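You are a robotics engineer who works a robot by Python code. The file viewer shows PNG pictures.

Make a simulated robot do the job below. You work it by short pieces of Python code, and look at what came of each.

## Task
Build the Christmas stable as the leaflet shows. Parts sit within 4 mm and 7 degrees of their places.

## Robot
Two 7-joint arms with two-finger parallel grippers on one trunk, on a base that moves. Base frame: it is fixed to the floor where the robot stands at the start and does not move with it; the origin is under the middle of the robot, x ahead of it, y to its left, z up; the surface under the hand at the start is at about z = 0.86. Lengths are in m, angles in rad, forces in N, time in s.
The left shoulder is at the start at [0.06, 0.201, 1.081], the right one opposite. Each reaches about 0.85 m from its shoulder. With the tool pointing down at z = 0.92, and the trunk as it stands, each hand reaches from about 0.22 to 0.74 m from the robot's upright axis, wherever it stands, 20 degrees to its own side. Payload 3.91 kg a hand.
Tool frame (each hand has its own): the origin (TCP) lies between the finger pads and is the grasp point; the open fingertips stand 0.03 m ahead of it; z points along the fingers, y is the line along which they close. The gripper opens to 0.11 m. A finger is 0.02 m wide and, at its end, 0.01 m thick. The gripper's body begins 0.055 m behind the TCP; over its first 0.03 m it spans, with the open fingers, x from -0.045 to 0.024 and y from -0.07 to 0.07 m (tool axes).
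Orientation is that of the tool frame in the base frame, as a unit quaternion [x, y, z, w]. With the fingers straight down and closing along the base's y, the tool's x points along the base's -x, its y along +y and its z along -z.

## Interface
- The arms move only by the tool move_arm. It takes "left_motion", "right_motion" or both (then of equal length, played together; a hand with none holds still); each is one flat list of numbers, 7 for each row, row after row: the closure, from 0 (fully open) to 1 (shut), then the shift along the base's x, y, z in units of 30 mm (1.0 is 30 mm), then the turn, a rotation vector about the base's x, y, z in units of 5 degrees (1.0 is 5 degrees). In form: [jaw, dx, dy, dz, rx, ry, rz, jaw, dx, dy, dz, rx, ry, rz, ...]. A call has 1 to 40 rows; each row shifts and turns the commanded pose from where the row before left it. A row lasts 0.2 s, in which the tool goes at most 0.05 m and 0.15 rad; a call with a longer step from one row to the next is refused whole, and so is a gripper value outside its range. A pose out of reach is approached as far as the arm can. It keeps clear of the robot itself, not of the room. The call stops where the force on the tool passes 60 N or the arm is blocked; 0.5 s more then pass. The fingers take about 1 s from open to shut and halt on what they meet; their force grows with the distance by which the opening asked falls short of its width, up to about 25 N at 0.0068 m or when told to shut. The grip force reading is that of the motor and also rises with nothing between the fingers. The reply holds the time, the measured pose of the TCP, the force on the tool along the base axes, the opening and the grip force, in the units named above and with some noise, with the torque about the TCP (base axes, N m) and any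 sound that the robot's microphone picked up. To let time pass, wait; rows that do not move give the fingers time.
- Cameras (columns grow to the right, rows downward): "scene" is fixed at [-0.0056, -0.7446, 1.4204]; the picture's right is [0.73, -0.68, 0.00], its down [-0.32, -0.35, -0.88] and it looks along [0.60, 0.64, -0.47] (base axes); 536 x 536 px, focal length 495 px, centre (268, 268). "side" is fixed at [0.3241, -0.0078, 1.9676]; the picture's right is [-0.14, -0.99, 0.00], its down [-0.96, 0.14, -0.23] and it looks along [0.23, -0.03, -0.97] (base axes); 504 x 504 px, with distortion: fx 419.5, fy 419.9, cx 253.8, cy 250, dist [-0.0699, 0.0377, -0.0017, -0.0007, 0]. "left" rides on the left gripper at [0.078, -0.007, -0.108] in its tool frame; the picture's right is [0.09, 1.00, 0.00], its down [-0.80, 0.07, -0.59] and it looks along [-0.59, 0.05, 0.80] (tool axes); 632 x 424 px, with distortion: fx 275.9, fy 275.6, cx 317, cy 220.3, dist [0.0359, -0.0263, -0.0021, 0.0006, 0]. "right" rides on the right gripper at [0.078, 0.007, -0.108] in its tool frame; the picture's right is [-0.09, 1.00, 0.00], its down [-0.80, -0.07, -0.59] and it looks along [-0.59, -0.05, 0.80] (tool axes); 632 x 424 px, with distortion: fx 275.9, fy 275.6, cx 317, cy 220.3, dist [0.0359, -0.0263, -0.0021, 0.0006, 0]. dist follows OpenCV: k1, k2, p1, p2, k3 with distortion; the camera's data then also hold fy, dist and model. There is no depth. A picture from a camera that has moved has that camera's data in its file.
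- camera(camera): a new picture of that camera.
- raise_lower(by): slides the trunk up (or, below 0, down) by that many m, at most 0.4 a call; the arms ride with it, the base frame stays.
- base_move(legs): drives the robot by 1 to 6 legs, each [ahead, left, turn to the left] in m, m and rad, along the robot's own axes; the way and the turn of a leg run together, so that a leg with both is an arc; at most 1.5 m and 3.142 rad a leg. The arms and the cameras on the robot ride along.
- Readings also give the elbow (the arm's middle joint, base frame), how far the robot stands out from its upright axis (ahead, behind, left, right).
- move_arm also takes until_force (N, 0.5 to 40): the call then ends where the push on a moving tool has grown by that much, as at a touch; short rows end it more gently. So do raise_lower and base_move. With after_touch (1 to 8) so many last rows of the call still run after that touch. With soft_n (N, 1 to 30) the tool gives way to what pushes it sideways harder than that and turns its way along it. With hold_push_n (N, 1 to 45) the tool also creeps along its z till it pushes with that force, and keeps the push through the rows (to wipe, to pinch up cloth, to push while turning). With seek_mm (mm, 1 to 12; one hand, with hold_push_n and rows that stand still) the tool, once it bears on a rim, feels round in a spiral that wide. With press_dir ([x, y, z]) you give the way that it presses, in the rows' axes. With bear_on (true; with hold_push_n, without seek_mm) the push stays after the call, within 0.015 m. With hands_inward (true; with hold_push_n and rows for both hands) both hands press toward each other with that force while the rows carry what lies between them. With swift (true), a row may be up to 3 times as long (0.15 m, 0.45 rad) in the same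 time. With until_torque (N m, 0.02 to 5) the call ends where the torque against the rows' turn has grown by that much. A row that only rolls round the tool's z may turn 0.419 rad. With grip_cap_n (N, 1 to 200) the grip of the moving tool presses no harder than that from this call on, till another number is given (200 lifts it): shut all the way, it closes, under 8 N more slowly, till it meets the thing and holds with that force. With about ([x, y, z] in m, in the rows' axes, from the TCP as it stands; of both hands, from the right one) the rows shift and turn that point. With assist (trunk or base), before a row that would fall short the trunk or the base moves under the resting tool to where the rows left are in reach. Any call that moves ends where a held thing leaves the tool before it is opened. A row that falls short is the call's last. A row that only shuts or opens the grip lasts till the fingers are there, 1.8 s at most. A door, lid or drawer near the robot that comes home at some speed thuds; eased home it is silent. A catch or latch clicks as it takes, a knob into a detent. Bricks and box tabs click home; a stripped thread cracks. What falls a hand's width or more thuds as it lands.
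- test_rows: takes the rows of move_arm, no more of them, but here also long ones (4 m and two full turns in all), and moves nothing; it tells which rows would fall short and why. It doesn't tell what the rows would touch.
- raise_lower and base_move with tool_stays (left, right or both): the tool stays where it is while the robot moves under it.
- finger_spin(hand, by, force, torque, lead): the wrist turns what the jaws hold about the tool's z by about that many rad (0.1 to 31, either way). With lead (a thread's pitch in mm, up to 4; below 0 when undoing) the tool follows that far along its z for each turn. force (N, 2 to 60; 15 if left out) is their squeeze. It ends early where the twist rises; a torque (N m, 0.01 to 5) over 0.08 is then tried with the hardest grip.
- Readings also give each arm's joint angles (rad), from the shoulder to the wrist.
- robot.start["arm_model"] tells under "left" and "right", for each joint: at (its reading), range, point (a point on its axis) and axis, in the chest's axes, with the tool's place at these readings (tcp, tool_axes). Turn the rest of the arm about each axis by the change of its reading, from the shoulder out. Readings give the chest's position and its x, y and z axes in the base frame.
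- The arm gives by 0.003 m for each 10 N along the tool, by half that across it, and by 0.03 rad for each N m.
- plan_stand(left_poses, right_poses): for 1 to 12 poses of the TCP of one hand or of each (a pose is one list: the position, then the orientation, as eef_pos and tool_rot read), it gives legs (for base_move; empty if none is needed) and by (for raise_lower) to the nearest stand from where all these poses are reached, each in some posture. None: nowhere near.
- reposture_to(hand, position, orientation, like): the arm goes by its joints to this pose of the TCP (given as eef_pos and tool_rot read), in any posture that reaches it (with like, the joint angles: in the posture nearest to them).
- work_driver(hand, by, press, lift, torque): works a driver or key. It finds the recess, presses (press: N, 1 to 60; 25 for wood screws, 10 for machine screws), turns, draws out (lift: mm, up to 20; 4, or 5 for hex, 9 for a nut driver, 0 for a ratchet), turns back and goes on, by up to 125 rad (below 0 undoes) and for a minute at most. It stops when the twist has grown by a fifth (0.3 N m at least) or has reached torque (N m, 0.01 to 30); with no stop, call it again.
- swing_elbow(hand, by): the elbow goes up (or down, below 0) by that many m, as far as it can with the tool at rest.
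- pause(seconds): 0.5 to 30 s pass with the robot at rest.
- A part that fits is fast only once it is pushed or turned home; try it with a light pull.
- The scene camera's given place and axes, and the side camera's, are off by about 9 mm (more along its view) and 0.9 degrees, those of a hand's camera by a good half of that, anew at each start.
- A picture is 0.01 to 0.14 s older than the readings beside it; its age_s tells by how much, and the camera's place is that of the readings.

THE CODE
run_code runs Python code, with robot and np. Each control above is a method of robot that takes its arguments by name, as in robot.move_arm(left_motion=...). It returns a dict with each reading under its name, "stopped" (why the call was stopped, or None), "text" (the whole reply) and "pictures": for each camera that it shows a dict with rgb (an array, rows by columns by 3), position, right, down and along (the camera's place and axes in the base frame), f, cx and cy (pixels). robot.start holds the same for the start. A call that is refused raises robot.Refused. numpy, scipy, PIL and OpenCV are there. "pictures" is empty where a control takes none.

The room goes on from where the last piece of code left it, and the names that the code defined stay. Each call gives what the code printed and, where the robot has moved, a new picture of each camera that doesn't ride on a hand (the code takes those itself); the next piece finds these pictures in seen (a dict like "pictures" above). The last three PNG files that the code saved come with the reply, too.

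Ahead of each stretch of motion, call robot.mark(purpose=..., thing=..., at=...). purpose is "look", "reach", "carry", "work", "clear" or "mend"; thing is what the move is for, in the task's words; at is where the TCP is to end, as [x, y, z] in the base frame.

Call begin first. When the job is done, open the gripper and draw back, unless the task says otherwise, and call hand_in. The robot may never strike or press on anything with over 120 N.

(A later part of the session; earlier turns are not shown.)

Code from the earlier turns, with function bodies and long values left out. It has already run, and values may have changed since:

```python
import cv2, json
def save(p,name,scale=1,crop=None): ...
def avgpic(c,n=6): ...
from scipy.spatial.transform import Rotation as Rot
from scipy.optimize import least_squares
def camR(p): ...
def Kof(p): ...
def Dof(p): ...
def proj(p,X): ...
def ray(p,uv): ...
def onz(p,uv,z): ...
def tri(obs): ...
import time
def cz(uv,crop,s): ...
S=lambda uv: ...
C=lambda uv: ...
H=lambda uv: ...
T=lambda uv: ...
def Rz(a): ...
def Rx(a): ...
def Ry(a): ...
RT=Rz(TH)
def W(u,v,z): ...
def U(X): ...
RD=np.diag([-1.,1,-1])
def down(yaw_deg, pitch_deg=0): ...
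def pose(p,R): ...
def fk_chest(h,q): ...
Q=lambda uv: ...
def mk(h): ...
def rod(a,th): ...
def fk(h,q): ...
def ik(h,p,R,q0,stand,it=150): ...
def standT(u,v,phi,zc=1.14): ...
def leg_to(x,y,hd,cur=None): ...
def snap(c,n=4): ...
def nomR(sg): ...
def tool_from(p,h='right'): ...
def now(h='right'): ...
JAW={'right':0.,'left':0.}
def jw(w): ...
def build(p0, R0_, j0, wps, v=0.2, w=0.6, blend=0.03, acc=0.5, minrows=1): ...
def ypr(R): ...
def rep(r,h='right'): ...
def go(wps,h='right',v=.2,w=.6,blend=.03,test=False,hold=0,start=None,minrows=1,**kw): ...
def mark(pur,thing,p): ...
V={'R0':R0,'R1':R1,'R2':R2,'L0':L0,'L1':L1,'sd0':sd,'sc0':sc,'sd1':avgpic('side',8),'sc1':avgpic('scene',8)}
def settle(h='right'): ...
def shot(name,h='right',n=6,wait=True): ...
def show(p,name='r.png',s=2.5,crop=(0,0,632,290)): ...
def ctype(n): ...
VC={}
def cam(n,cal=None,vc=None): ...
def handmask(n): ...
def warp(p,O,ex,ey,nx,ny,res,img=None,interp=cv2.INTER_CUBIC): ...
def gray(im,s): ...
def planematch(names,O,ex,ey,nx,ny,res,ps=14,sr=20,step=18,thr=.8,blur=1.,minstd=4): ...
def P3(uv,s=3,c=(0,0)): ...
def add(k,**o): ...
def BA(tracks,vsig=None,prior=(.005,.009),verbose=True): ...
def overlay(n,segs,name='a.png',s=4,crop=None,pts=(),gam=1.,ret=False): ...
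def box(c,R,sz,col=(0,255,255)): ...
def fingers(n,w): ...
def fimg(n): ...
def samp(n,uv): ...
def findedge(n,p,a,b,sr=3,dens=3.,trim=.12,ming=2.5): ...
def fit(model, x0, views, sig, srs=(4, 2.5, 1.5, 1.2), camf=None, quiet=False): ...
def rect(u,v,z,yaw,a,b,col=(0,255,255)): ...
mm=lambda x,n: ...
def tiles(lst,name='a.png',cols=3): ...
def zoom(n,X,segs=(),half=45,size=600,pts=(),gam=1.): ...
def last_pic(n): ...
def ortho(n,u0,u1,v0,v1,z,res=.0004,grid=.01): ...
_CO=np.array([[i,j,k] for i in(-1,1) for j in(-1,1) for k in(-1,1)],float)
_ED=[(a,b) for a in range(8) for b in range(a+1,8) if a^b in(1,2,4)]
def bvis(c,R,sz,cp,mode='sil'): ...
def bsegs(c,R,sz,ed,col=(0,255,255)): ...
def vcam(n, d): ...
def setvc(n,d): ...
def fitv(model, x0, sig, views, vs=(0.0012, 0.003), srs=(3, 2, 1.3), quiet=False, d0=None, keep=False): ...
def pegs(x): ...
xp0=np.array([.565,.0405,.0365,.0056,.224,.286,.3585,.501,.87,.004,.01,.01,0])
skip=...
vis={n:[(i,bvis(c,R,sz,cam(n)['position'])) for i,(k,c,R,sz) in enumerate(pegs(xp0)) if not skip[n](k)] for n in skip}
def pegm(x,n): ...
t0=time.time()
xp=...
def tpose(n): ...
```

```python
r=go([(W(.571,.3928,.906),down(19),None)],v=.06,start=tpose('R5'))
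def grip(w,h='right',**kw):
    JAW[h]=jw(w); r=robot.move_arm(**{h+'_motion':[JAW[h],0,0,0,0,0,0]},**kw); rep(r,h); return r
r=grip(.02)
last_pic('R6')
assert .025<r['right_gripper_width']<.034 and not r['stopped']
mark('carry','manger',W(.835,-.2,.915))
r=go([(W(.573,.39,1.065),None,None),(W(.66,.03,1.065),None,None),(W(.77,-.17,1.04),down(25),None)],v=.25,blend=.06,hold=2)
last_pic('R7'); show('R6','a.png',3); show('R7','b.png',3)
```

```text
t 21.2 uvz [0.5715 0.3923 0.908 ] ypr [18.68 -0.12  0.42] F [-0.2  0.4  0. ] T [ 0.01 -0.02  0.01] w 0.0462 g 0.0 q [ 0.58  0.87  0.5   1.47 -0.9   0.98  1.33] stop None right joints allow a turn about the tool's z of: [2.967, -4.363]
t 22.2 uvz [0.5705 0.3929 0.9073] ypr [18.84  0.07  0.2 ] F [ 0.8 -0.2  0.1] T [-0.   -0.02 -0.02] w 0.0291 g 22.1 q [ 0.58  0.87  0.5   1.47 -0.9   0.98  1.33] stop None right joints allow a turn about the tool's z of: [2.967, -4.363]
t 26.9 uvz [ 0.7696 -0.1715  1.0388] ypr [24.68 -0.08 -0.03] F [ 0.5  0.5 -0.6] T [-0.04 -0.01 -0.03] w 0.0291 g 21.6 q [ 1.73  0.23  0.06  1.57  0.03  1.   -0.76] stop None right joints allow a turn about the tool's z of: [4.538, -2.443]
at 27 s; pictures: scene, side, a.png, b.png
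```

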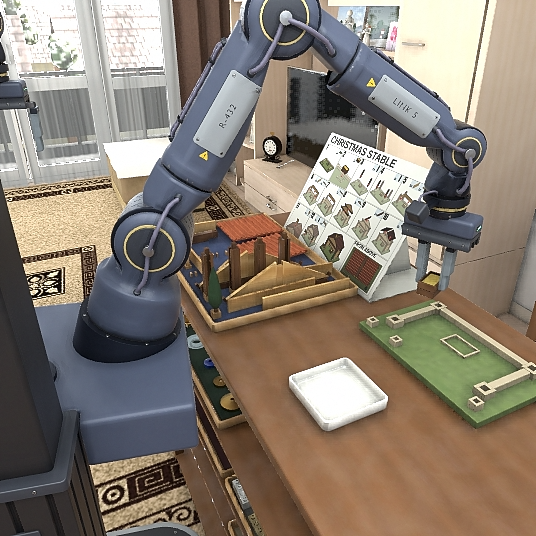

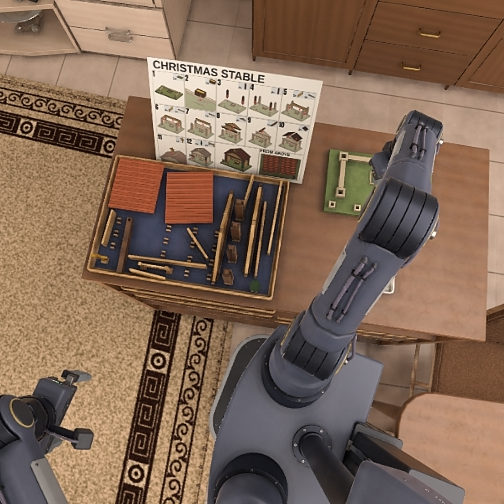

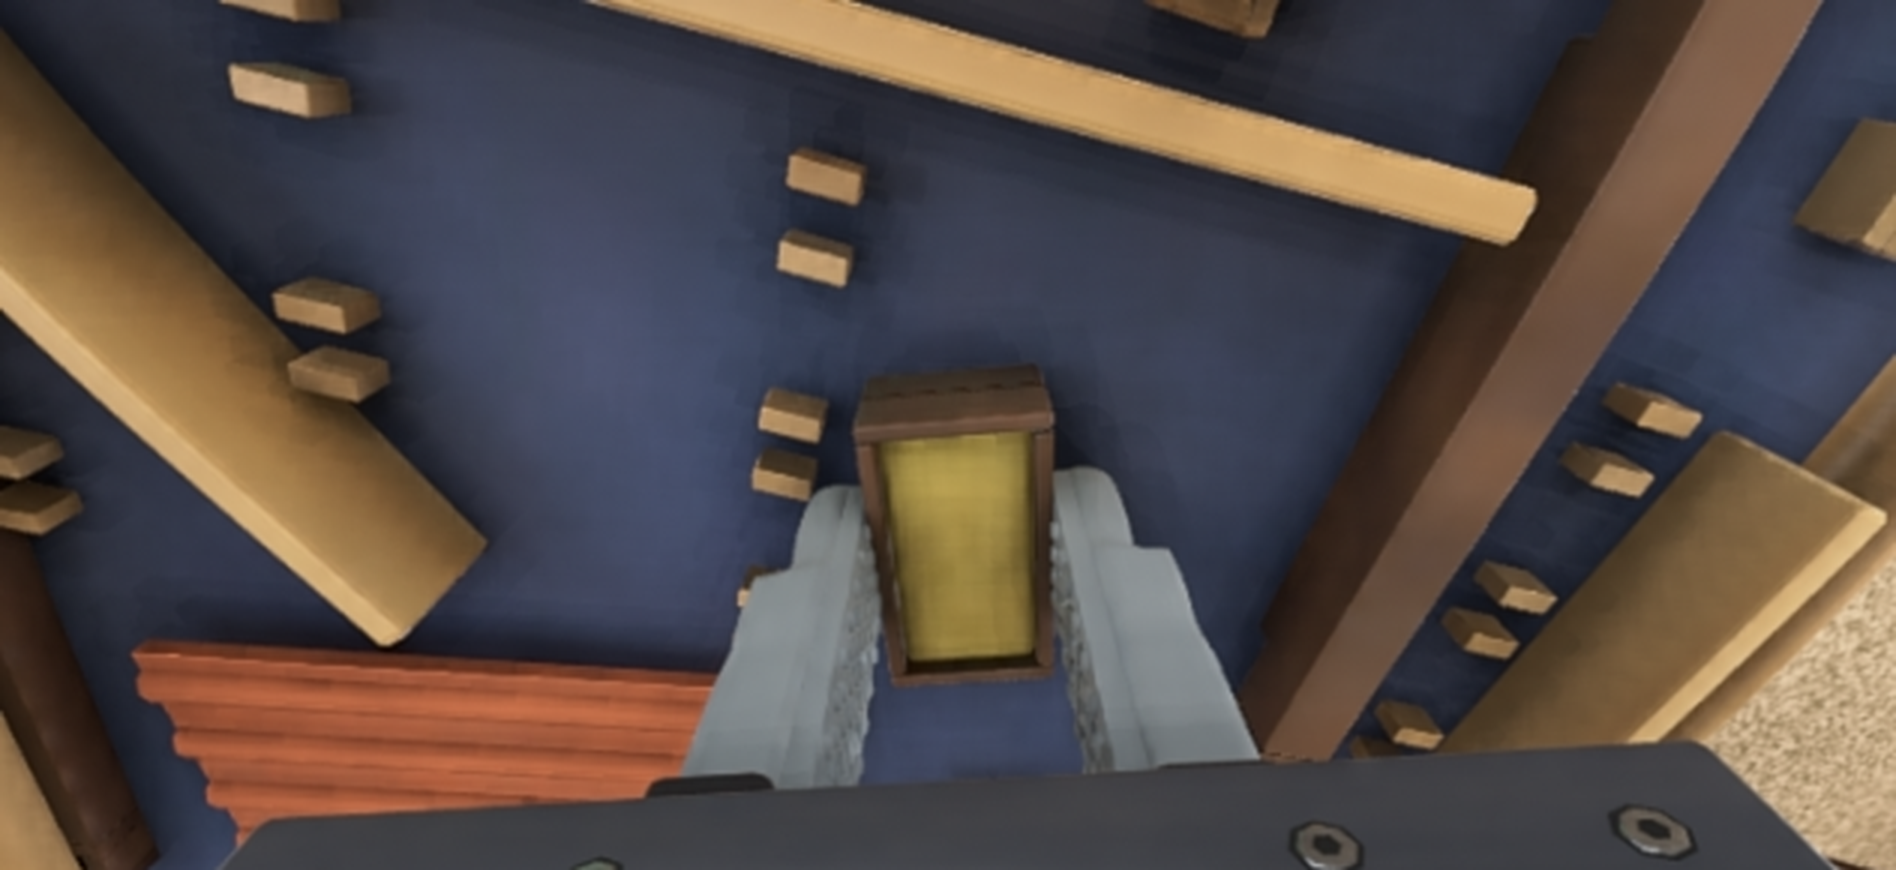

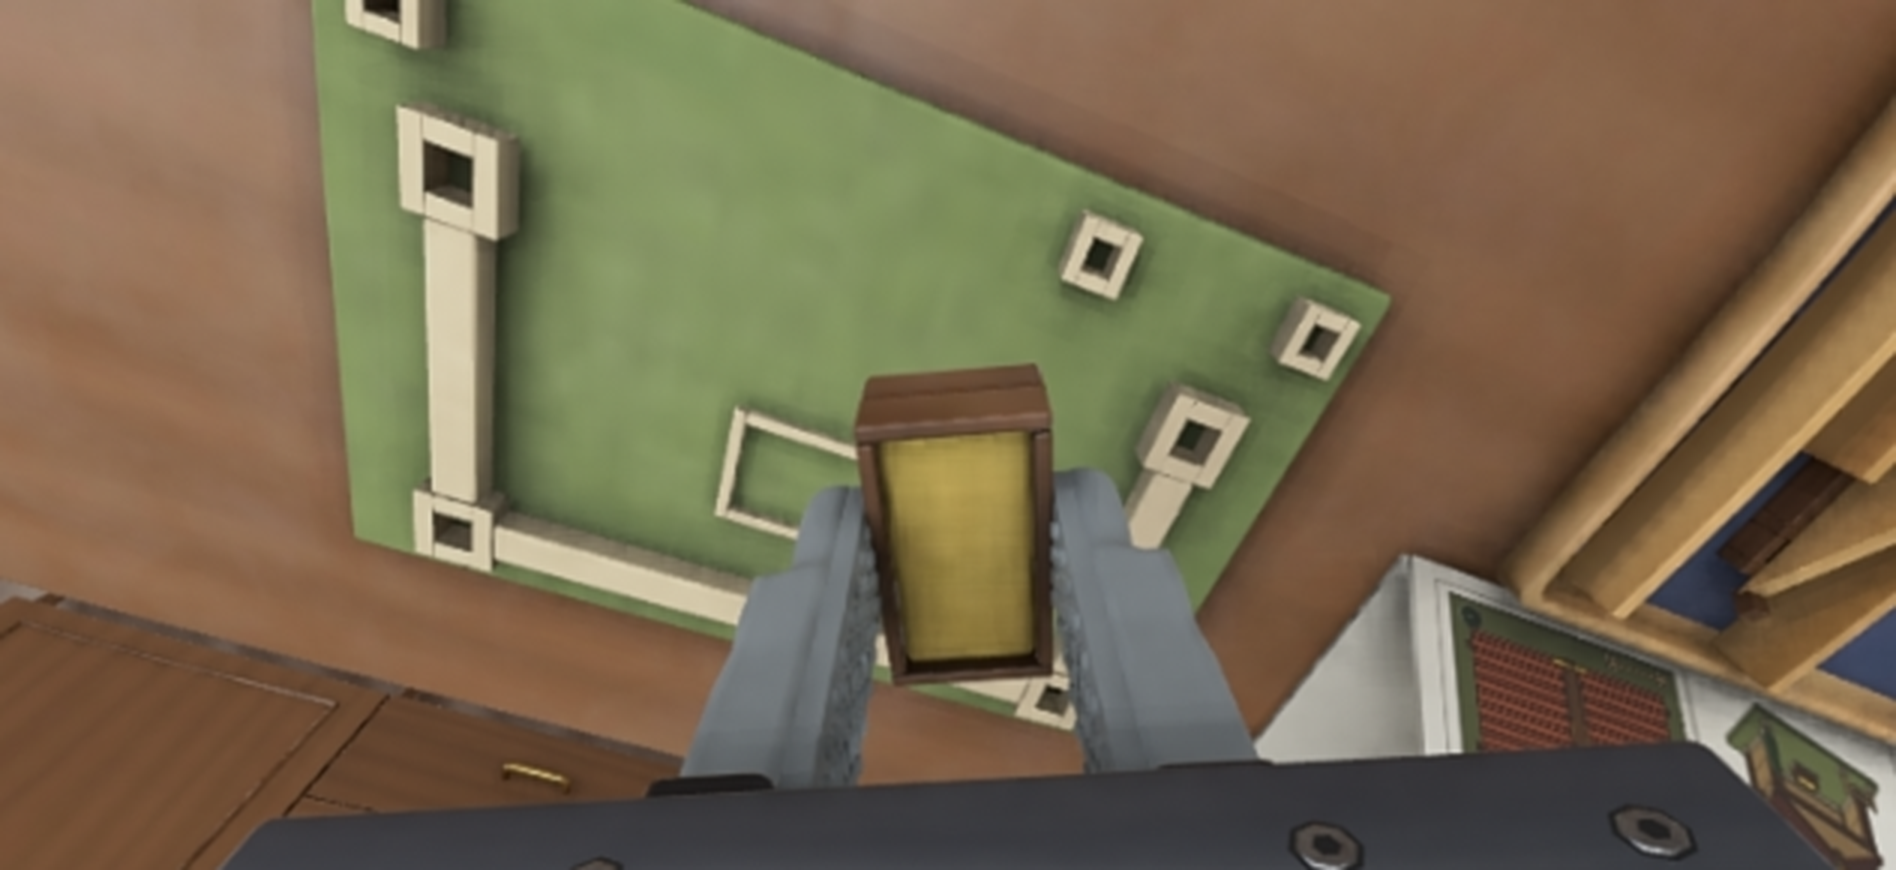

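```python
print(U(onz(cam('sd0'),S((588,395)),.878)))
r=go([(W(.838,-.201,.975),down(89),None)],hold=2)
last_pic('R8'); show('R8','a.png',3)
tiles([ortho(n,.70,.92,-.37,-.03,.888) for n in ['R7','R8','sd0','R0']],'b.png',2)
```

```text
[ 0.8325 -0.2025  0.878 ]
t 29.8 uvz [ 0.8366 -0.1996  0.9755] ypr [89.36 -0.11  0.05] F [-0.7 -0.5 -0.3] T [-0.01  0.02  0.03] w 0.0291 g 22.3 q [ 1.85  0.53  0.26  1.28 -0.13  1.   -1.8 ] stop None right joints allow a turn about the tool's z of: [5.236, -1.396]
at 30 s; pictures: scene, side, a.png, b.png
```

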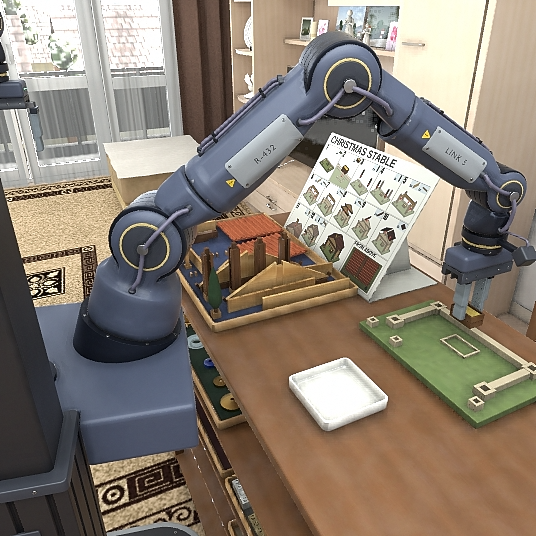

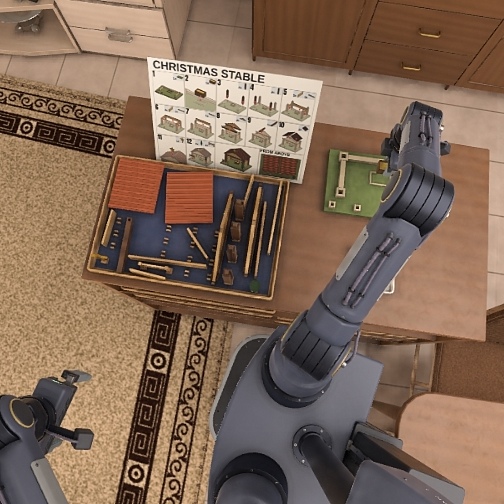

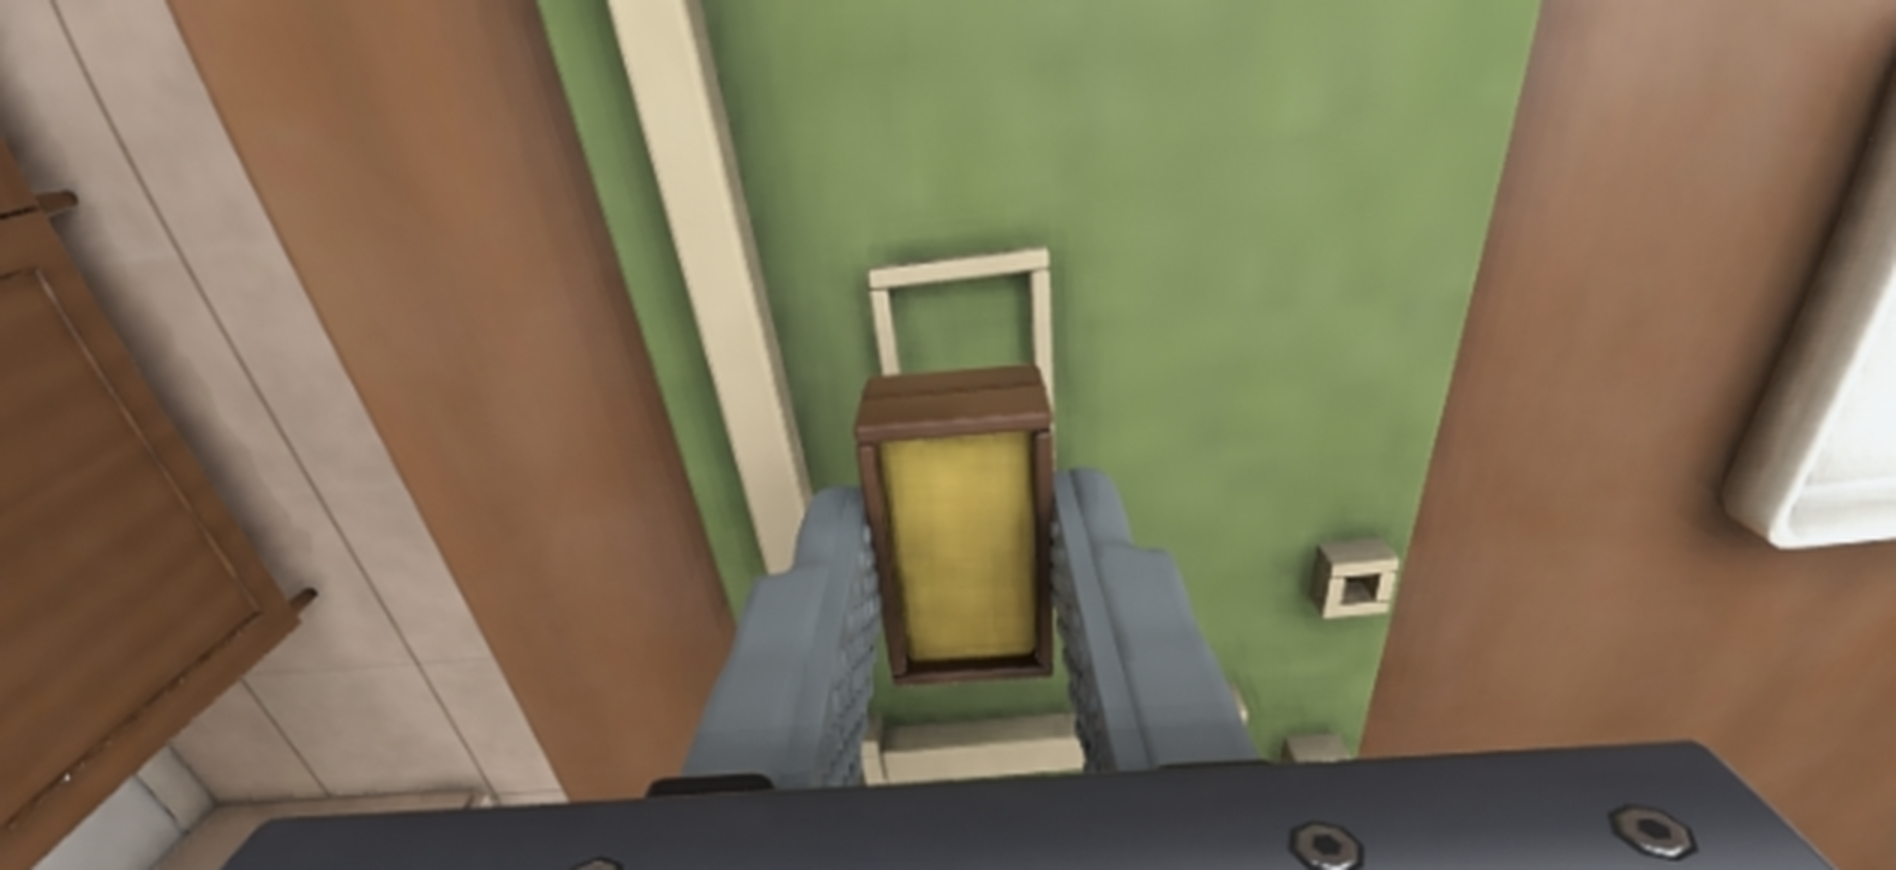

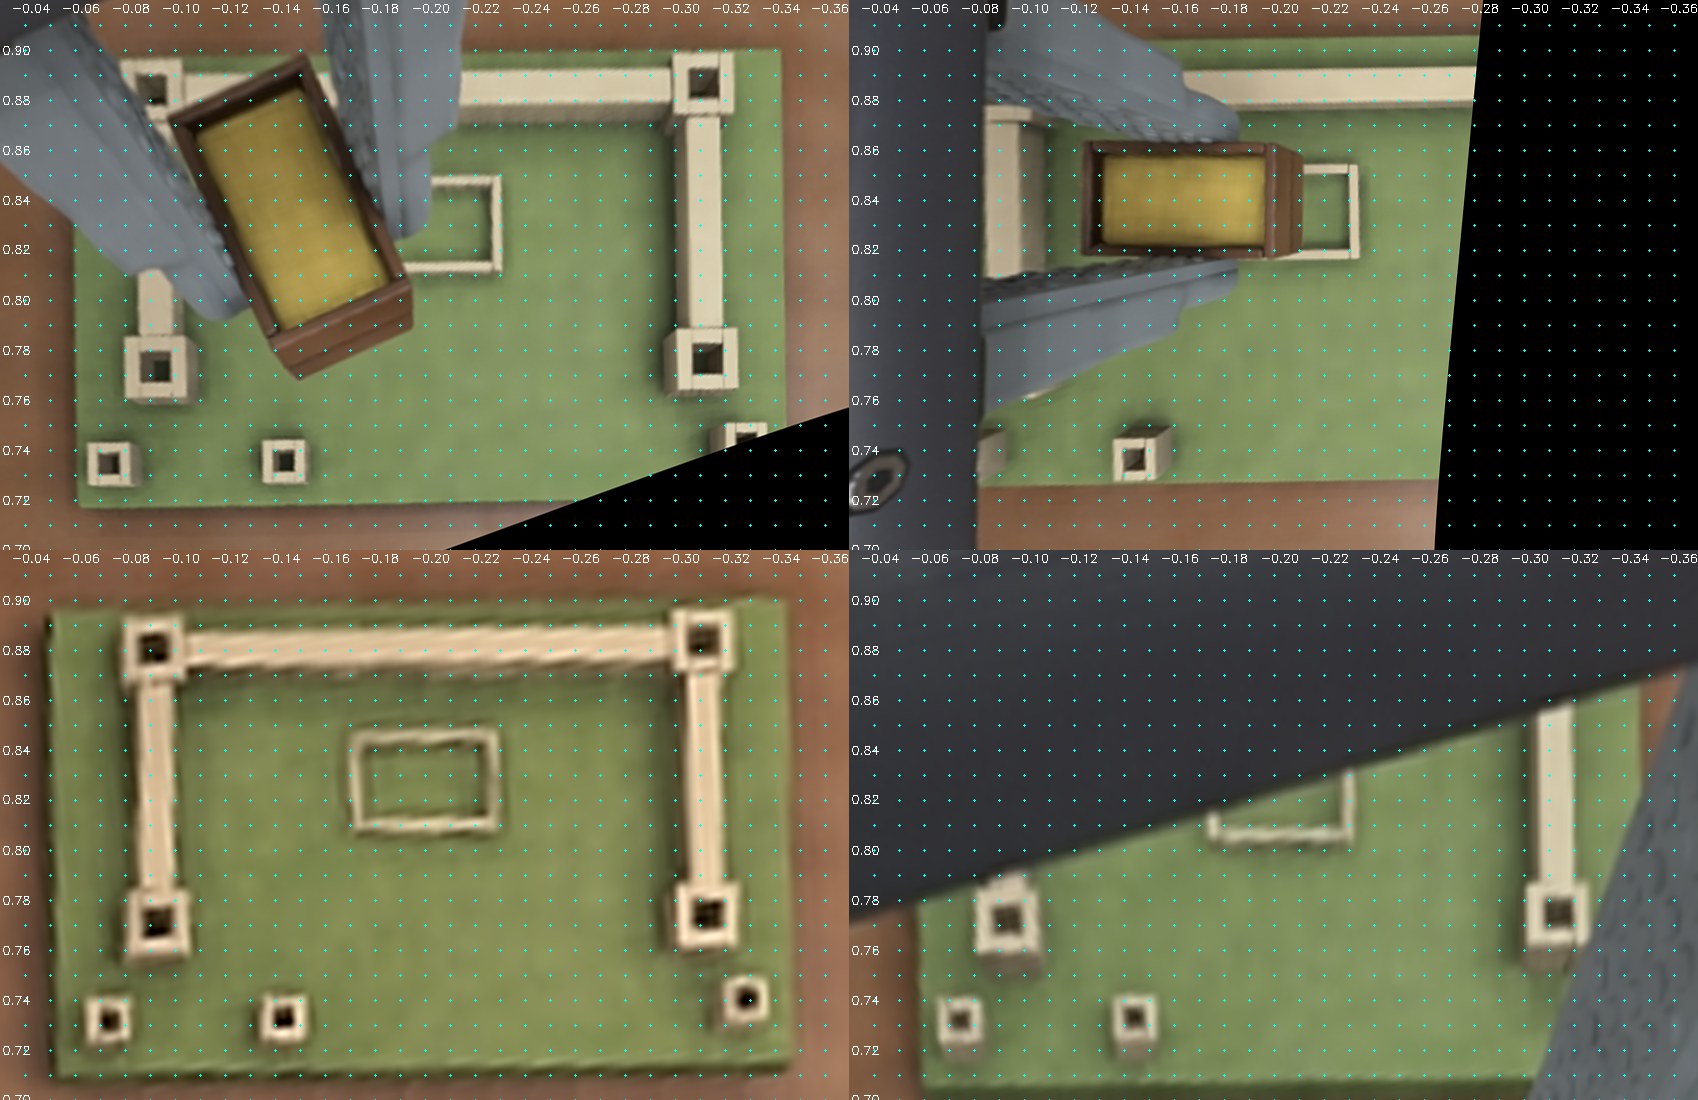

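```python
_EA=np.array([a for a,b in _ED]);_EB=np.array([b for a,b in _ED])
def bedges(boxes):
    A=[];B=[]
    for c,R,sz in boxes:
        P=c+(_CO*np.array(sz)/2)@R.T; A.append(P[_EA]);B.append(P[_EB])
    return np.concatenate(A),np.concatenate(B)
def hidden(cp,X,boxes,shrink=.00025):
    hid=np.zeros(len(X),bool)
    for c,R,sz in boxes:
        o=R.T@(cp-c); d=(X-cp)@R; h=np.array(sz)/2-shrink
        with np.errstate(divide='ignore',invalid='ignore'): t1=(-h-o)/d;t2=(h-o)/d
        tn=np.minimum(t1,t2).max(1);tf=np.maximum(t1,t2).min(1); hid|=(tn<tf)&(tn<1)&(tf>0)
    return hid
def handboxes(n,pad=.002):
    if n[0] not in 'RL': return []
    p,R=tpose(n); w=V[n].get('jaw_w',.11); o=[]
    for s in(-1,1):
        o.append((p+R@[0,s*(w/2+.005),0],R,np.array([.021,.011,.062])+2*pad))
        o.append((p+R@[0,s*(w/2+.0095),-.025],R,np.array([.026,.019,.066])+2*pad))
    o.append((p+R@[-.01,0,-.07],R,np.array([.069,.16,.034])+2*pad))
    for c,Rr,sz in V[n].get('held',[]): o.append((p+R@c,R@Rr,np.array(sz)+2*pad))
    return o
def vsamples(n,c,A,B,occ,dens=3.):
    Xc=(np.r_[A,B]-c['position'])@camR(c); ok=(Xc[:,2]>.02).reshape(2,-1).all(0)
    Lp=np.linalg.norm((Xc[:len(A),:2]/np.maximum(Xc[:len(A),2:],.02)-Xc[len(A):,:2]/np.maximum(Xc[len(A):,2:],.02)),axis=1)*c['f']; I=[];Tt=[]
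    for i in np.where(ok&(Lp>4))[0]:
        m=min(.3,2.2/Lp[i]); k=int(np.clip(Lp[i]/dens,1,40)); I+= [i]*k; Tt+=list(np.linspace(m,1-m,k) if k>1 else [.5])
    I=np.array(I,int);Tt=np.array(Tt); X=A[I]+Tt[:,None]*(B-A)[I]; q=proj(c,X); H_,W_=c['rgb'].shape[:2]; Xc=(X-c['position'])@camR(c)
    k=(q[:,0]>3)&(q[:,0]<W_-4)&(q[:,1]>3)&(q[:,1]<H_-4)&(np.hypot(Xc[:,0],Xc[:,1])<1.45*Xc[:,2])&~hidden(c['position'],X,occ)
    return I[k],Tt[k]
def vedges(n,c,A,B,I,Tt,sr,ming=2.5):
    X=A[I]+Tt[:,None]*(B-A)[I]; q=proj(c,X); d=proj(c,X+1e-3*(B-A)[I])-q; d/=np.linalg.norm(d,axis=1)[:,None]; nn=np.c_[-d[:,1],d[:,0]]
    off=np.arange(-sr-.75,sr+.76,.25); pr=np.mean([samp(n,q[:,None]+off[None,:,None]*nn[:,None]+k*d[:,None]) for k in(-.8,0,.8)],0)
    g=np.linalg.norm(pr[:,4:]-pr[:,:-4],axis=2); o=off[2:-2]; pk=(g[:,1:-1]>=g[:,:-2])&(g[:,1:-1]>g[:,2:])&(g[:,1:-1]>ming)
    sc_=np.where(pk,np.sqrt(g[:,1:-1])*np.exp(-.5*(o[1:-1]/(sr*.7))**2),0); j=sc_.argmax(1)+1; ok=sc_.max(1)>0; a=np.arange(len(I))
    di=.5*(g[a,j-1]-g[a,j+1])/(g[a,j-1]-2*g[a,j]+g[a,j+1]-1e-9); e=o[j]+.25*np.clip(di,-1,1)
    return I[ok],Tt[ok],(q+e[:,None]*nn)[ok],nn[ok],np.minimum(1,g[a,j]/14)[ok]
def ccam(n,d):
    if n[0] in 'RL': return vcam(n,d)
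    q=cam(n,vc={}); Rd=Rot.from_rotvec(RT@d[3:]).as_matrix(); tp=W(.8,-.1,.9); q['position']=tp+RT@d[:3]+Rd@(q['position']-tp); q['right'],q['down'],q['along']=(Rd@camR(q)).T; return q
DV={}
def F(model,x0,sig,views,free=None,vs=(.001,.003),srs=(4,2.5,1.5,1.2),quiet=False,keep=True,extra=(),hands=True,init=None):
    # model(x)->(A,B,occluders); free: views whose pose is adjusted
    free=list(views) if free is None else free; x0=np.array(x0,float);m=len(x0); S_=np.r_[sig,np.tile([vs[0]]*3+[vs[1]]*3,len(free))]; Z0=np.r_[x0,np.zeros(6*len(free))]
    z=np.r_[np.zeros(m),np.concatenate([(init or DV).get(n,np.zeros(6)) for n in free]) if free else []]/S_
    def un(z):
        y=Z0+z*S_; return y[:m],{n:y[m+6*i:m+6*i+6] for i,n in enumerate(free)}
    cf=lambda n,ds: ccam(n,ds[n]) if n in ds else cam(n)
    for sr in srs:
        x,ds=un(z); A,B,occ=model(x); ob={}
        for n in views:
            c=cf(n,ds); hb=handboxes(n) if hands else []
            if hb and n in ds:
                c1=cam(n); Rd=camR(c)@camR(c1).T; hb=[(c['position']+Rd@(cc-c1['position']),Rd@RR,sz) for cc,RR,sz in hb]
            I,Tt=vsamples(n,c,A,B,list(occ)+list(extra)+hb); ob[n]=vedges(n,c,A,B,I,Tt,sr) if len(I) else None
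        def raw(z):
            x,ds=un(z); A,B,_=model(x); rr=[]
            for n in views:
                if ob[n] is None: continue
                I,Tt,q,nn,wt=ob[n]; rr.append(((proj(cf(n,ds),A[I]+Tt[:,None]*(B-A)[I])-q)*nn).sum(1))
            return np.concatenate(rr)
        w0=np.concatenate([ob[n][4] for n in views if ob[n] is not None])
        for it in range(3):
            e=raw(z); J=np.stack([(raw(z+1e-3*k)-e)/1e-3 for k in np.eye(len(z))],1); dz=np.zeros(len(z))
            for k in range(6):
                ee=e+J@dz; wt=w0**2/(1+(ee/max(.35,sr/3.5))**2)/.4**2; Hs=J.T@(J*wt[:,None])+np.eye(len(z)); dz=-np.linalg.solve(Hs,J.T@(wt*e)+z)
            z=z+dz
            if np.abs(dz).max()<.3: break
    x,ds=un(z); sdv=np.sqrt(np.diag(np.linalg.inv(Hs)))*S_; e=raw(z)
    if not quiet:
        if m: print('fit',x.round(4),'\n +-',sdv[:m].round(4))
        print(' n',len(e),'med',round(float(np.median(np.abs(e))),2),'inl',round(float(np.mean(np.abs(e)<.5)),2))
        for i,n in enumerate(free): print(' ',n,0 if ob[n] is None else len(ob[n][0]),(ds[n][:3]*1e3).round(1),np.degrees(ds[n][3:]).round(2),'+-',(sdv[m+6*i:m+6*i+3]*1e3).round(1))
    if keep:
        for n in free:
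            DV[n]=ds[n]; VC[n]=np.r_[ccam(n,ds[n])['position']-cam(n,vc={})['position'],RT@ds[n][3:]]
    return x
def vsegs(n,mod,col=(0,255,255),hands=True):
    A,B,occ=mod; c=cam(n); out=[]; occ=list(occ)+(handboxes(n,0) if hands else []); ts=np.linspace(0.01,.99,30)
    hid=hidden(c['position'],(A[:,None]+ts[None,:,None]*(B-A)[:,None]).reshape(-1,3),occ).reshape(len(A),-1)
    for a,b,h in zip(A,B,hid):
        if min(((np.array([a,b])-c['position'])@c['along']))<.02: continue
        v=np.r_[0,~h,0].astype(int); s=np.where(np.diff(v)==1)[0]; e=np.where(np.diff(v)==-1)[0]-1
        out+=[(a+ts[i]*(b-a),a+ts[j]*(b-a),col) for i,j in zip(s,e) if j>i]
    return out
def join(*ms): return np.concatenate([m[0] for m in ms]),np.concatenate([m[1] for m in ms]),sum([list(m[2]) for m in ms],[])
def bm(boxes): A,B=bedges(boxes); return A,B,boxes
def ring(O,R,cu,cv,zt,h,ou,ov,iu,iv):
    c=O+R@np.array([cu,cv,zt-h/2]); A,B=bedges([(c,R,(ou,ov,h)),(c,R,(iu,iv,h))]); k=list(range(12))+[12+i for i,(a,b) in enumerate(_ED) if _CO[a,2]>0 and _CO[b,2]>0]
    occ=[(c+R@[s*(ou+iu)/4,0,0],R,((ou-iu)/2,ov,h)) for s in(-1,1)]+[(c+R@[0,s*(ov+iv)/4,0],R,(ou,(ov-iv)/2,h)) for s in(-1,1)]
    return A[k],B[k],occ
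PN='u v z yaw du dv so sh hs sw zs pu0 pu1 pv pt o2 h2 z2 fu f1 f2 tu tv mu mo mi mh'.split()
XP=np.array([.83,-.202,.888,.9,.055,.11,.0245,.012,.015,.014,0,-.115,.075,.15,.012,.0175,.009,0,-.094,.13,.06,-.089,-.125,.005,.038,.032,.003])
def platem(x):
    u,v,z,yaw,du,dv,so,sh,hs,sw,zs,pu0,pu1,pv,pt,o2,h2,z2,fu,f1,f2,tu,tv,mu,mo,mi,mh=x; O=W(u,v,z);R=RT@Rz(np.radians(yaw)); ms=[]
    for a in(-1,1):
        for b in(-1,1): ms.append(ring(O,R,a*du,b*dv,0,hs,so,so,sh,sh))
    for a,b in[(fu,f1),(fu,f2),(tu,tv)]: ms.append(ring(O,R,a,b,z2,hs+z2,o2,o2,h2,h2))
    ms.append(ring(O,R,mu,0,-hs+mh,mh,mo,mo+.02,mi,mi+.02))
    for c,sz,ax in [((du,0),(sw,2*dv-so),2),((0,dv),(2*du-so,sw),4),((0,-dv),(2*du-so,sw),4)]:
        b=(O+R@[c[0],c[1],(zs-hs)/2],R,(sz[0],sz[1],hs+zs)); A,B=bedges([b]); k=[i for i,(a_,b_) in enumerate(_ED) if a_^b_==ax]; ms.append((A[k],B[k],[b]))
    ms.append(bm([(O+R@[(pu0+pu1)/2,0,-hs-pt/2],R,(pu1-pu0,2*pv,pt))]))
    return join(*ms)
for n in ['R7','R8']: V[n]['held']=[(np.array([0,0,.0305]),np.eye(3),(.051,.031,.026))]
VC.pop('R0',None)
sg=np.r_[.003,.003,.003,1,np.full(23,.0015)]
t0=time.time()
XP=F(platem,XP,sg,['R7','R8','R0','sd0','sc1'],vs=(.002,.004),srs=(5,3,2,1.5,1.2),init={'R8':np.array([-.002,0,0,0,0,0]),'R7':np.array([-.001,-.001,0,0,0,0]),'R0':np.array([.002,0,0,0,0,0]),'sd0':np.array([.002,0,0,0,0,0]),'sc1':np.array([.002,0,0,0,0,0])})
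print(dict(zip(PN,XP.round(4))),time.time()-t0)
tiles([overlay(n,vsegs(n,platem(XP)),s=3,crop=(80,0,520,270),ret=True) for n in ['R7','R8']],'a.png',1)
tiles([overlay('sd0',vsegs('sd0',platem(XP)),s=7,crop=(315,135,445,235),ret=True),overlay('sc1',vsegs('sc1',platem(XP)),s=5,crop=(350,290,536,435),ret=True)],'b.png',2)
```

```text
fit [ 0.8285 -0.2023  0.8882  0.8624  0.055   0.1103  0.0244  0.0122  0.0127  0.0135 -0.0011 -0.1102  0.0683  0.1488  0.0153  0.0168  0.0086 -0.0003 -0.0932
  0.1296  0.0599 -0.089  -0.1255  0.0048  0.0395  0.0317  0.0034] 
 +- [0.001  0.0009 0.0012 0.1096 0.0001 0.0002 0.0001 0.0001 0.0001 0.0001 0.0001 0.0002 0.0003 0.0003 0.0003 0.0001 0.0001 0.0002 0.0002 0.0003 0.0002 0.0002
 0.0003 0.0001 0.0001 0.0001 0.0002]
 n 1882 med 0.18 inl 0.85
  R7 629 [-0.7  0.1 -0.4] [-0.26  0.32 -0.04] +- [1.  0.9 1. ]
  R8 250 [-1.2  0.5 -0.9] [-0.26  0.55 -0.01] +- [1.  0.9 1. ]
  R0 92 [ 1.6  0.2 -1. ] [-0.04 -0.08  0.03] +- [1.5 1.4 1.5]
  sd0 384 [-0.   0.6  2.2] [-0.05 -0.01 -0.04] +- [1.  1.1 1.5]
  sc1 527 [ 0.9 -1.3 -0. ] [0.11 0.36 0.1 ] +- [1.1 1.2 1. ]
{'u': np.float64(0.8285), 'v': np.float64(-0.2023), 'z': np.float64(0.8882), 'yaw': np.float64(0.8624), 'du': np.float64(0.055), 'dv': np.float64(0.1103), 'so': np.float64(0.0244), 'sh': np.float64(0.0122), 'hs': np.float64(0.0127), 'sw': np.float64(0.0135), 'zs': np.float64(-0.0011), 'pu0': np.float64(-0.1102), 'pu1': np.float64(0.0683), 'pv': np.float64(0.1488), 'pt': np.float64(0.0153), 'o2': np.float64(0.0168), 'h2': np.float64(0.0086), 'z2': np.float64(-0.0003), 'fu': np.float64(-0.0932), 'f1': np.float64(0.1296), 'f2': np.float64(0.0599), 'tu': np.float64(-0.089), 'tv': np.float64(-0.1255), 'mu': np.float64(0.0048), 'mo': np.float64(0.0395), 'mi': np.float64(0.0317), 'mh': np.float64(0.0034)}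 3.677008867263794
at 30 s; pictures: a.png, b.png
```

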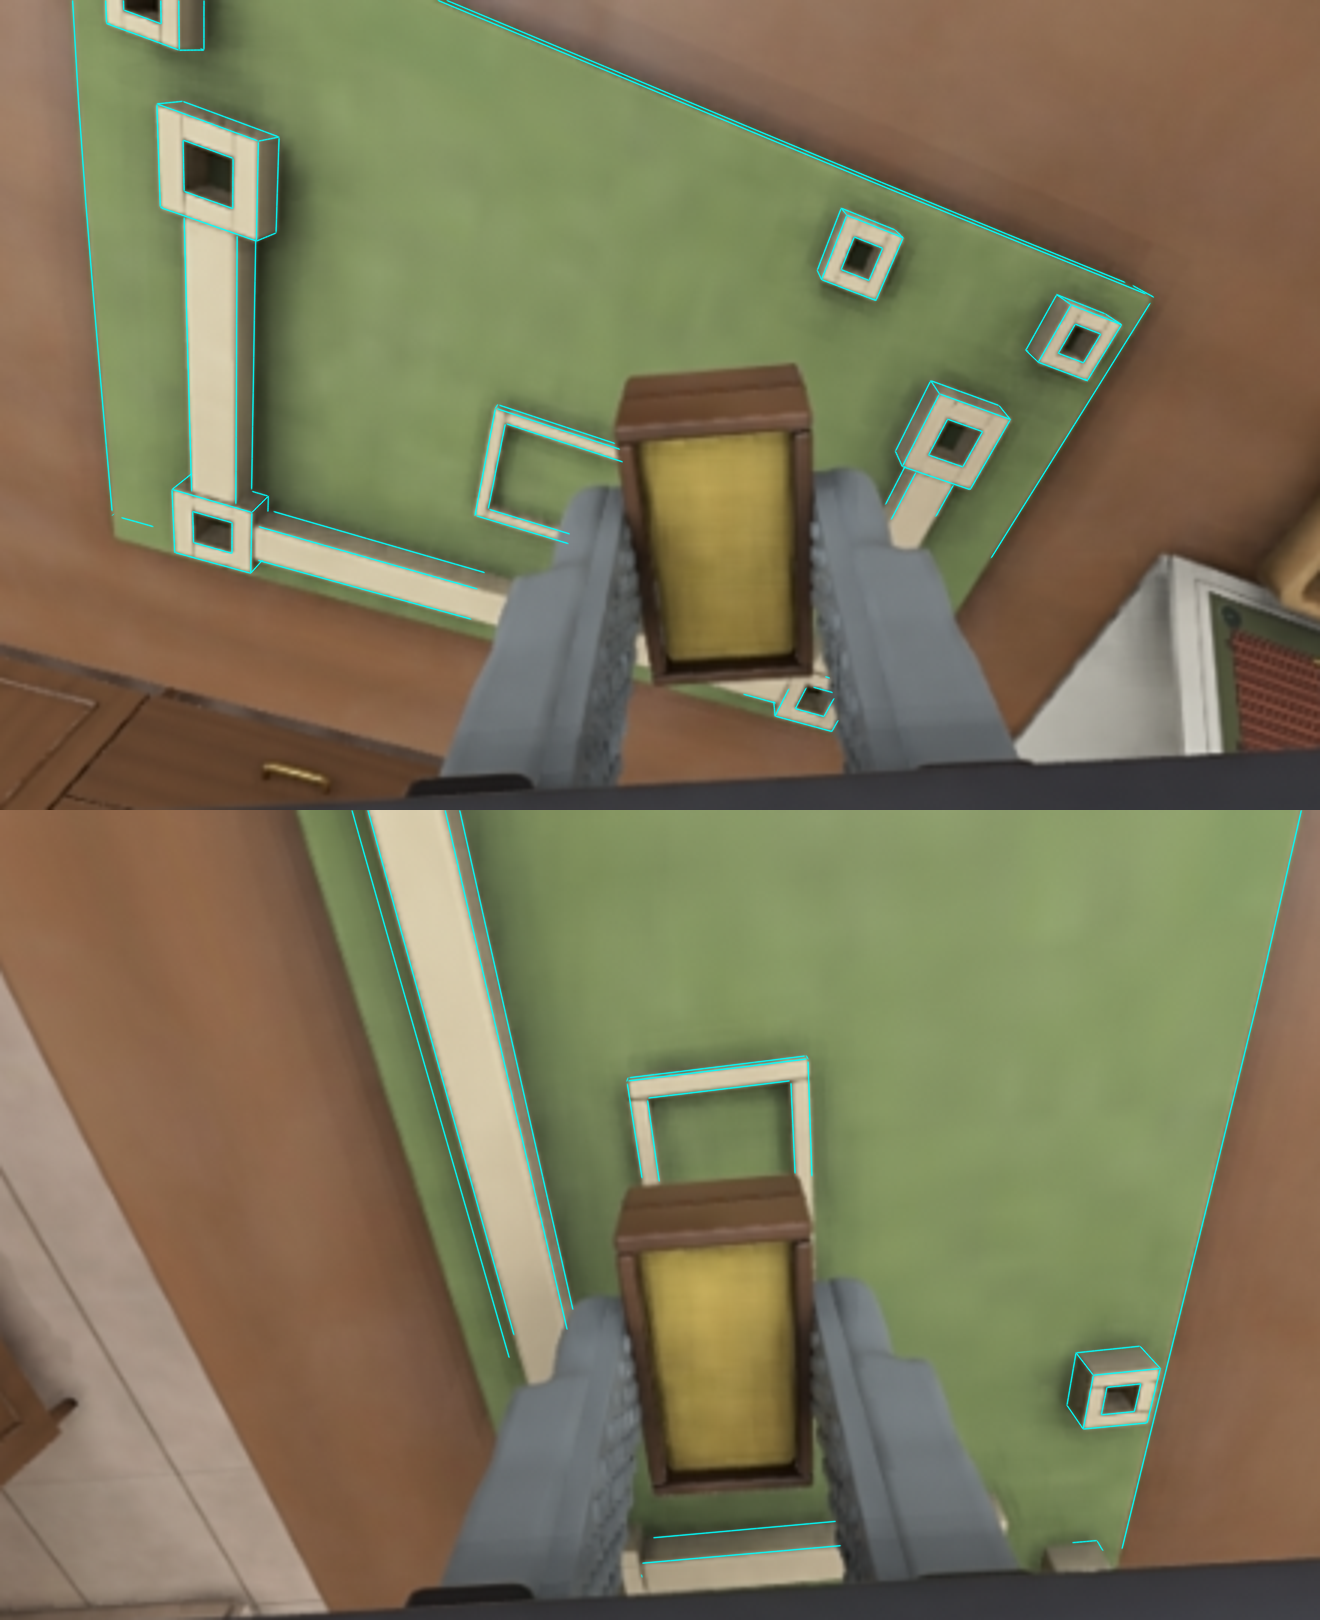

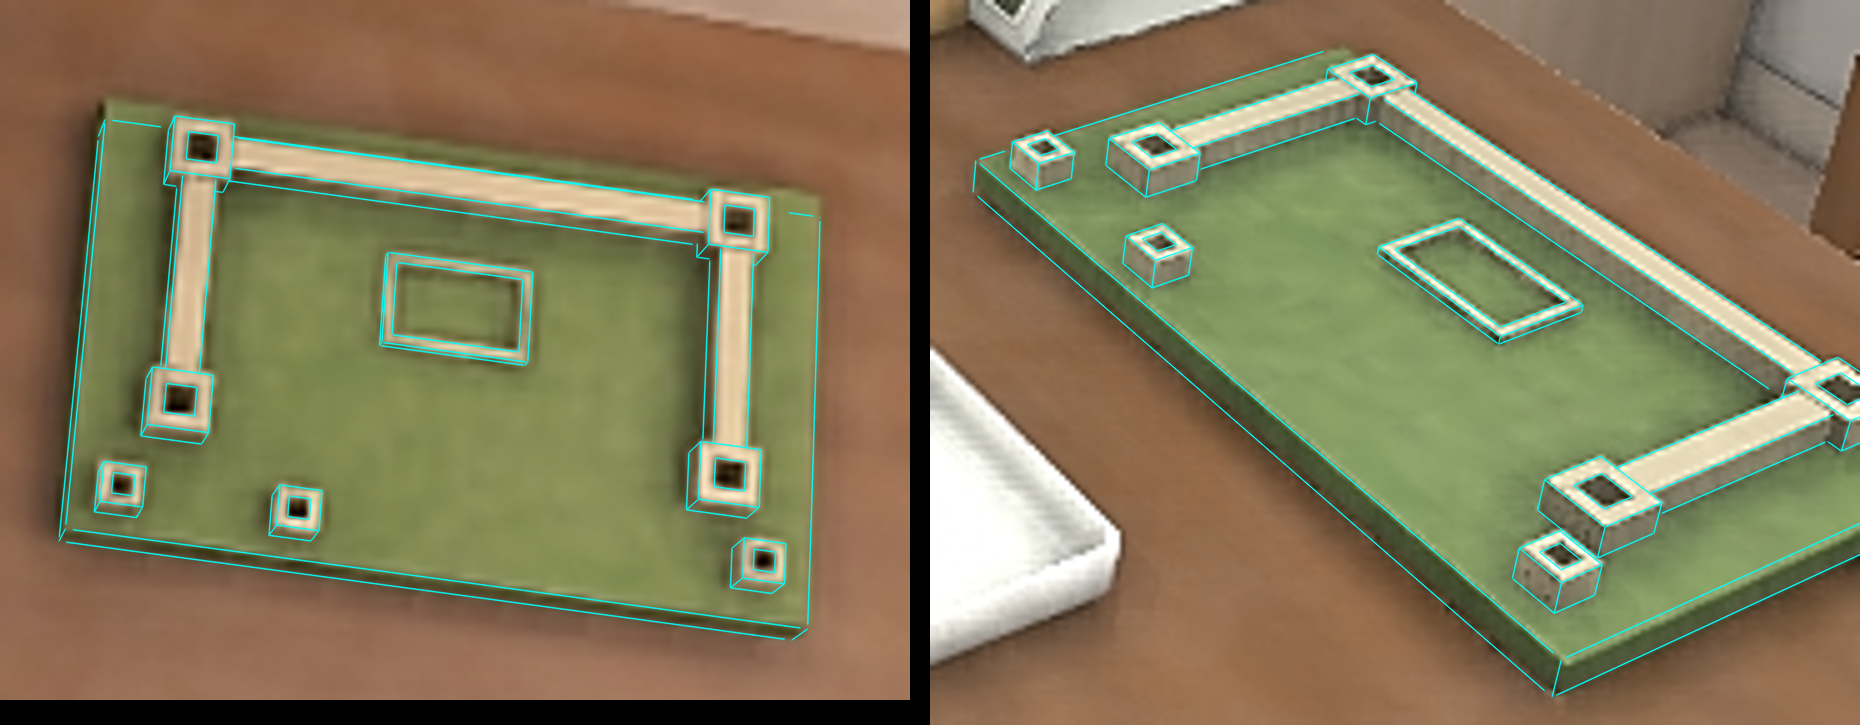

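```python
XP[12]=.079; XP[13]=.149
XP=F(platem,XP,sg,['R7','R8','R0','sd0','sc1'],vs=(.002,.004),srs=(3,2,1.5,1.2))
def PW(a,b,z=0): return W(*XP[:3])+RT@Rz(np.radians(XP[3]))@np.array([a,b,z])
def PU(X): return (np.array(X)-W(*XP[:3]))@(RT@Rz(np.radians(XP[3])))
def pdown(yaw,pitch=0): return down(yaw+XP[3],pitch)
def inhand(n,x): # pose of a part given in the tool frame -> base frame; part axes: z up when the tool points down
    p,R=tpose(n); return p+R@x[:3],R@Rot.from_rotvec(np.radians(x[3:6])).as_matrix()@RD
def mang(O,R,a=.05,b=.03,h=.025,t=.003): return ring(O,R,0,0,0,h,a,b,a-2*t,b-2*t)
def handonly(n): 
    h=V[n].pop('held',None); hb=handboxes(n,.0005); 
    if h is not None: V[n]['held']=h
    return hb
mh=lambda x:mang(*inhand('R8',x),.05,.03,x[6],x[7])
XH=F(mh,[0,-.001,.0185,0,0,0,.025,.003],[.002,.002,.001,.5,1,.5,.001,.0005],['R8'],free=[],hands=False,extra=handonly('R8'),srs=(3,2,1.2))
tiles([zoom('R8',inhand('R8',XH)[0],vsegs('R8',mh(XH),hands=False),70,900)],'a.png',1)
O,R=inhand('R8',XH); print(PU(O),ypr(R@RD),ypr(tpose('R8')[1]))
```

```text
fit [ 0.8277 -0.2025  0.8892  0.866   0.0548  0.11    0.0243  0.0122  0.0129  0.0134 -0.001  -0.1099  0.0779  0.1485  0.0152  0.0167  0.0086 -0.0005 -0.0929
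  0.1294  0.0598 -0.0888 -0.1253  0.0049  0.0393  0.0316  0.0036] 
 +- [0.001  0.0009 0.0012 0.1094 0.0001 0.0002 0.0001 0.0001 0.0001 0.0001 0.0001 0.0002 0.0002 0.0003 0.0003 0.0001 0.0001 0.0002 0.0002 0.0003 0.0001 0.0002
 0.0003 0.0001 0.0001 0.0001 0.0002]
 n 1947 med 0.18 inl 0.85
  R7 648 [-1.1 -0.   0. ] [-0.26  0.31 -0.03] +- [1.  0.9 1. ]
  R8 257 [-1.5  0.5 -1. ] [-0.22  0.8   0.02] +- [1.  0.9 1. ]
  R0 91 [ 1.7  0.1 -0.9] [-0.04 -0.08  0.03] +- [1.5 1.4 1.5]
  sd0 397 [ 0.1 -0.   1.5] [-0.02  0.08 -0.05] +- [1.  1.1 1.5]
  sc1 554 [ 1.2 -0.6 -0. ] [0.09 0.25 0.07] +- [1.1 1.2 1. ]
fit [ 0.0001 -0.0016  0.0206 -0.4866 -0.3736  0.0227  0.0235  0.0028] 
 +- [0.0001 0.     0.0002 0.3008 0.2193 0.1157 0.0004 0.    ]
 n 179 med 0.25 inl 0.75
[0.0088 0.0031 0.0647] [89.351   0.035   1.3325] [89.3807 -0.3382  0.846 ]
at 30 s; pictures: a.png
```

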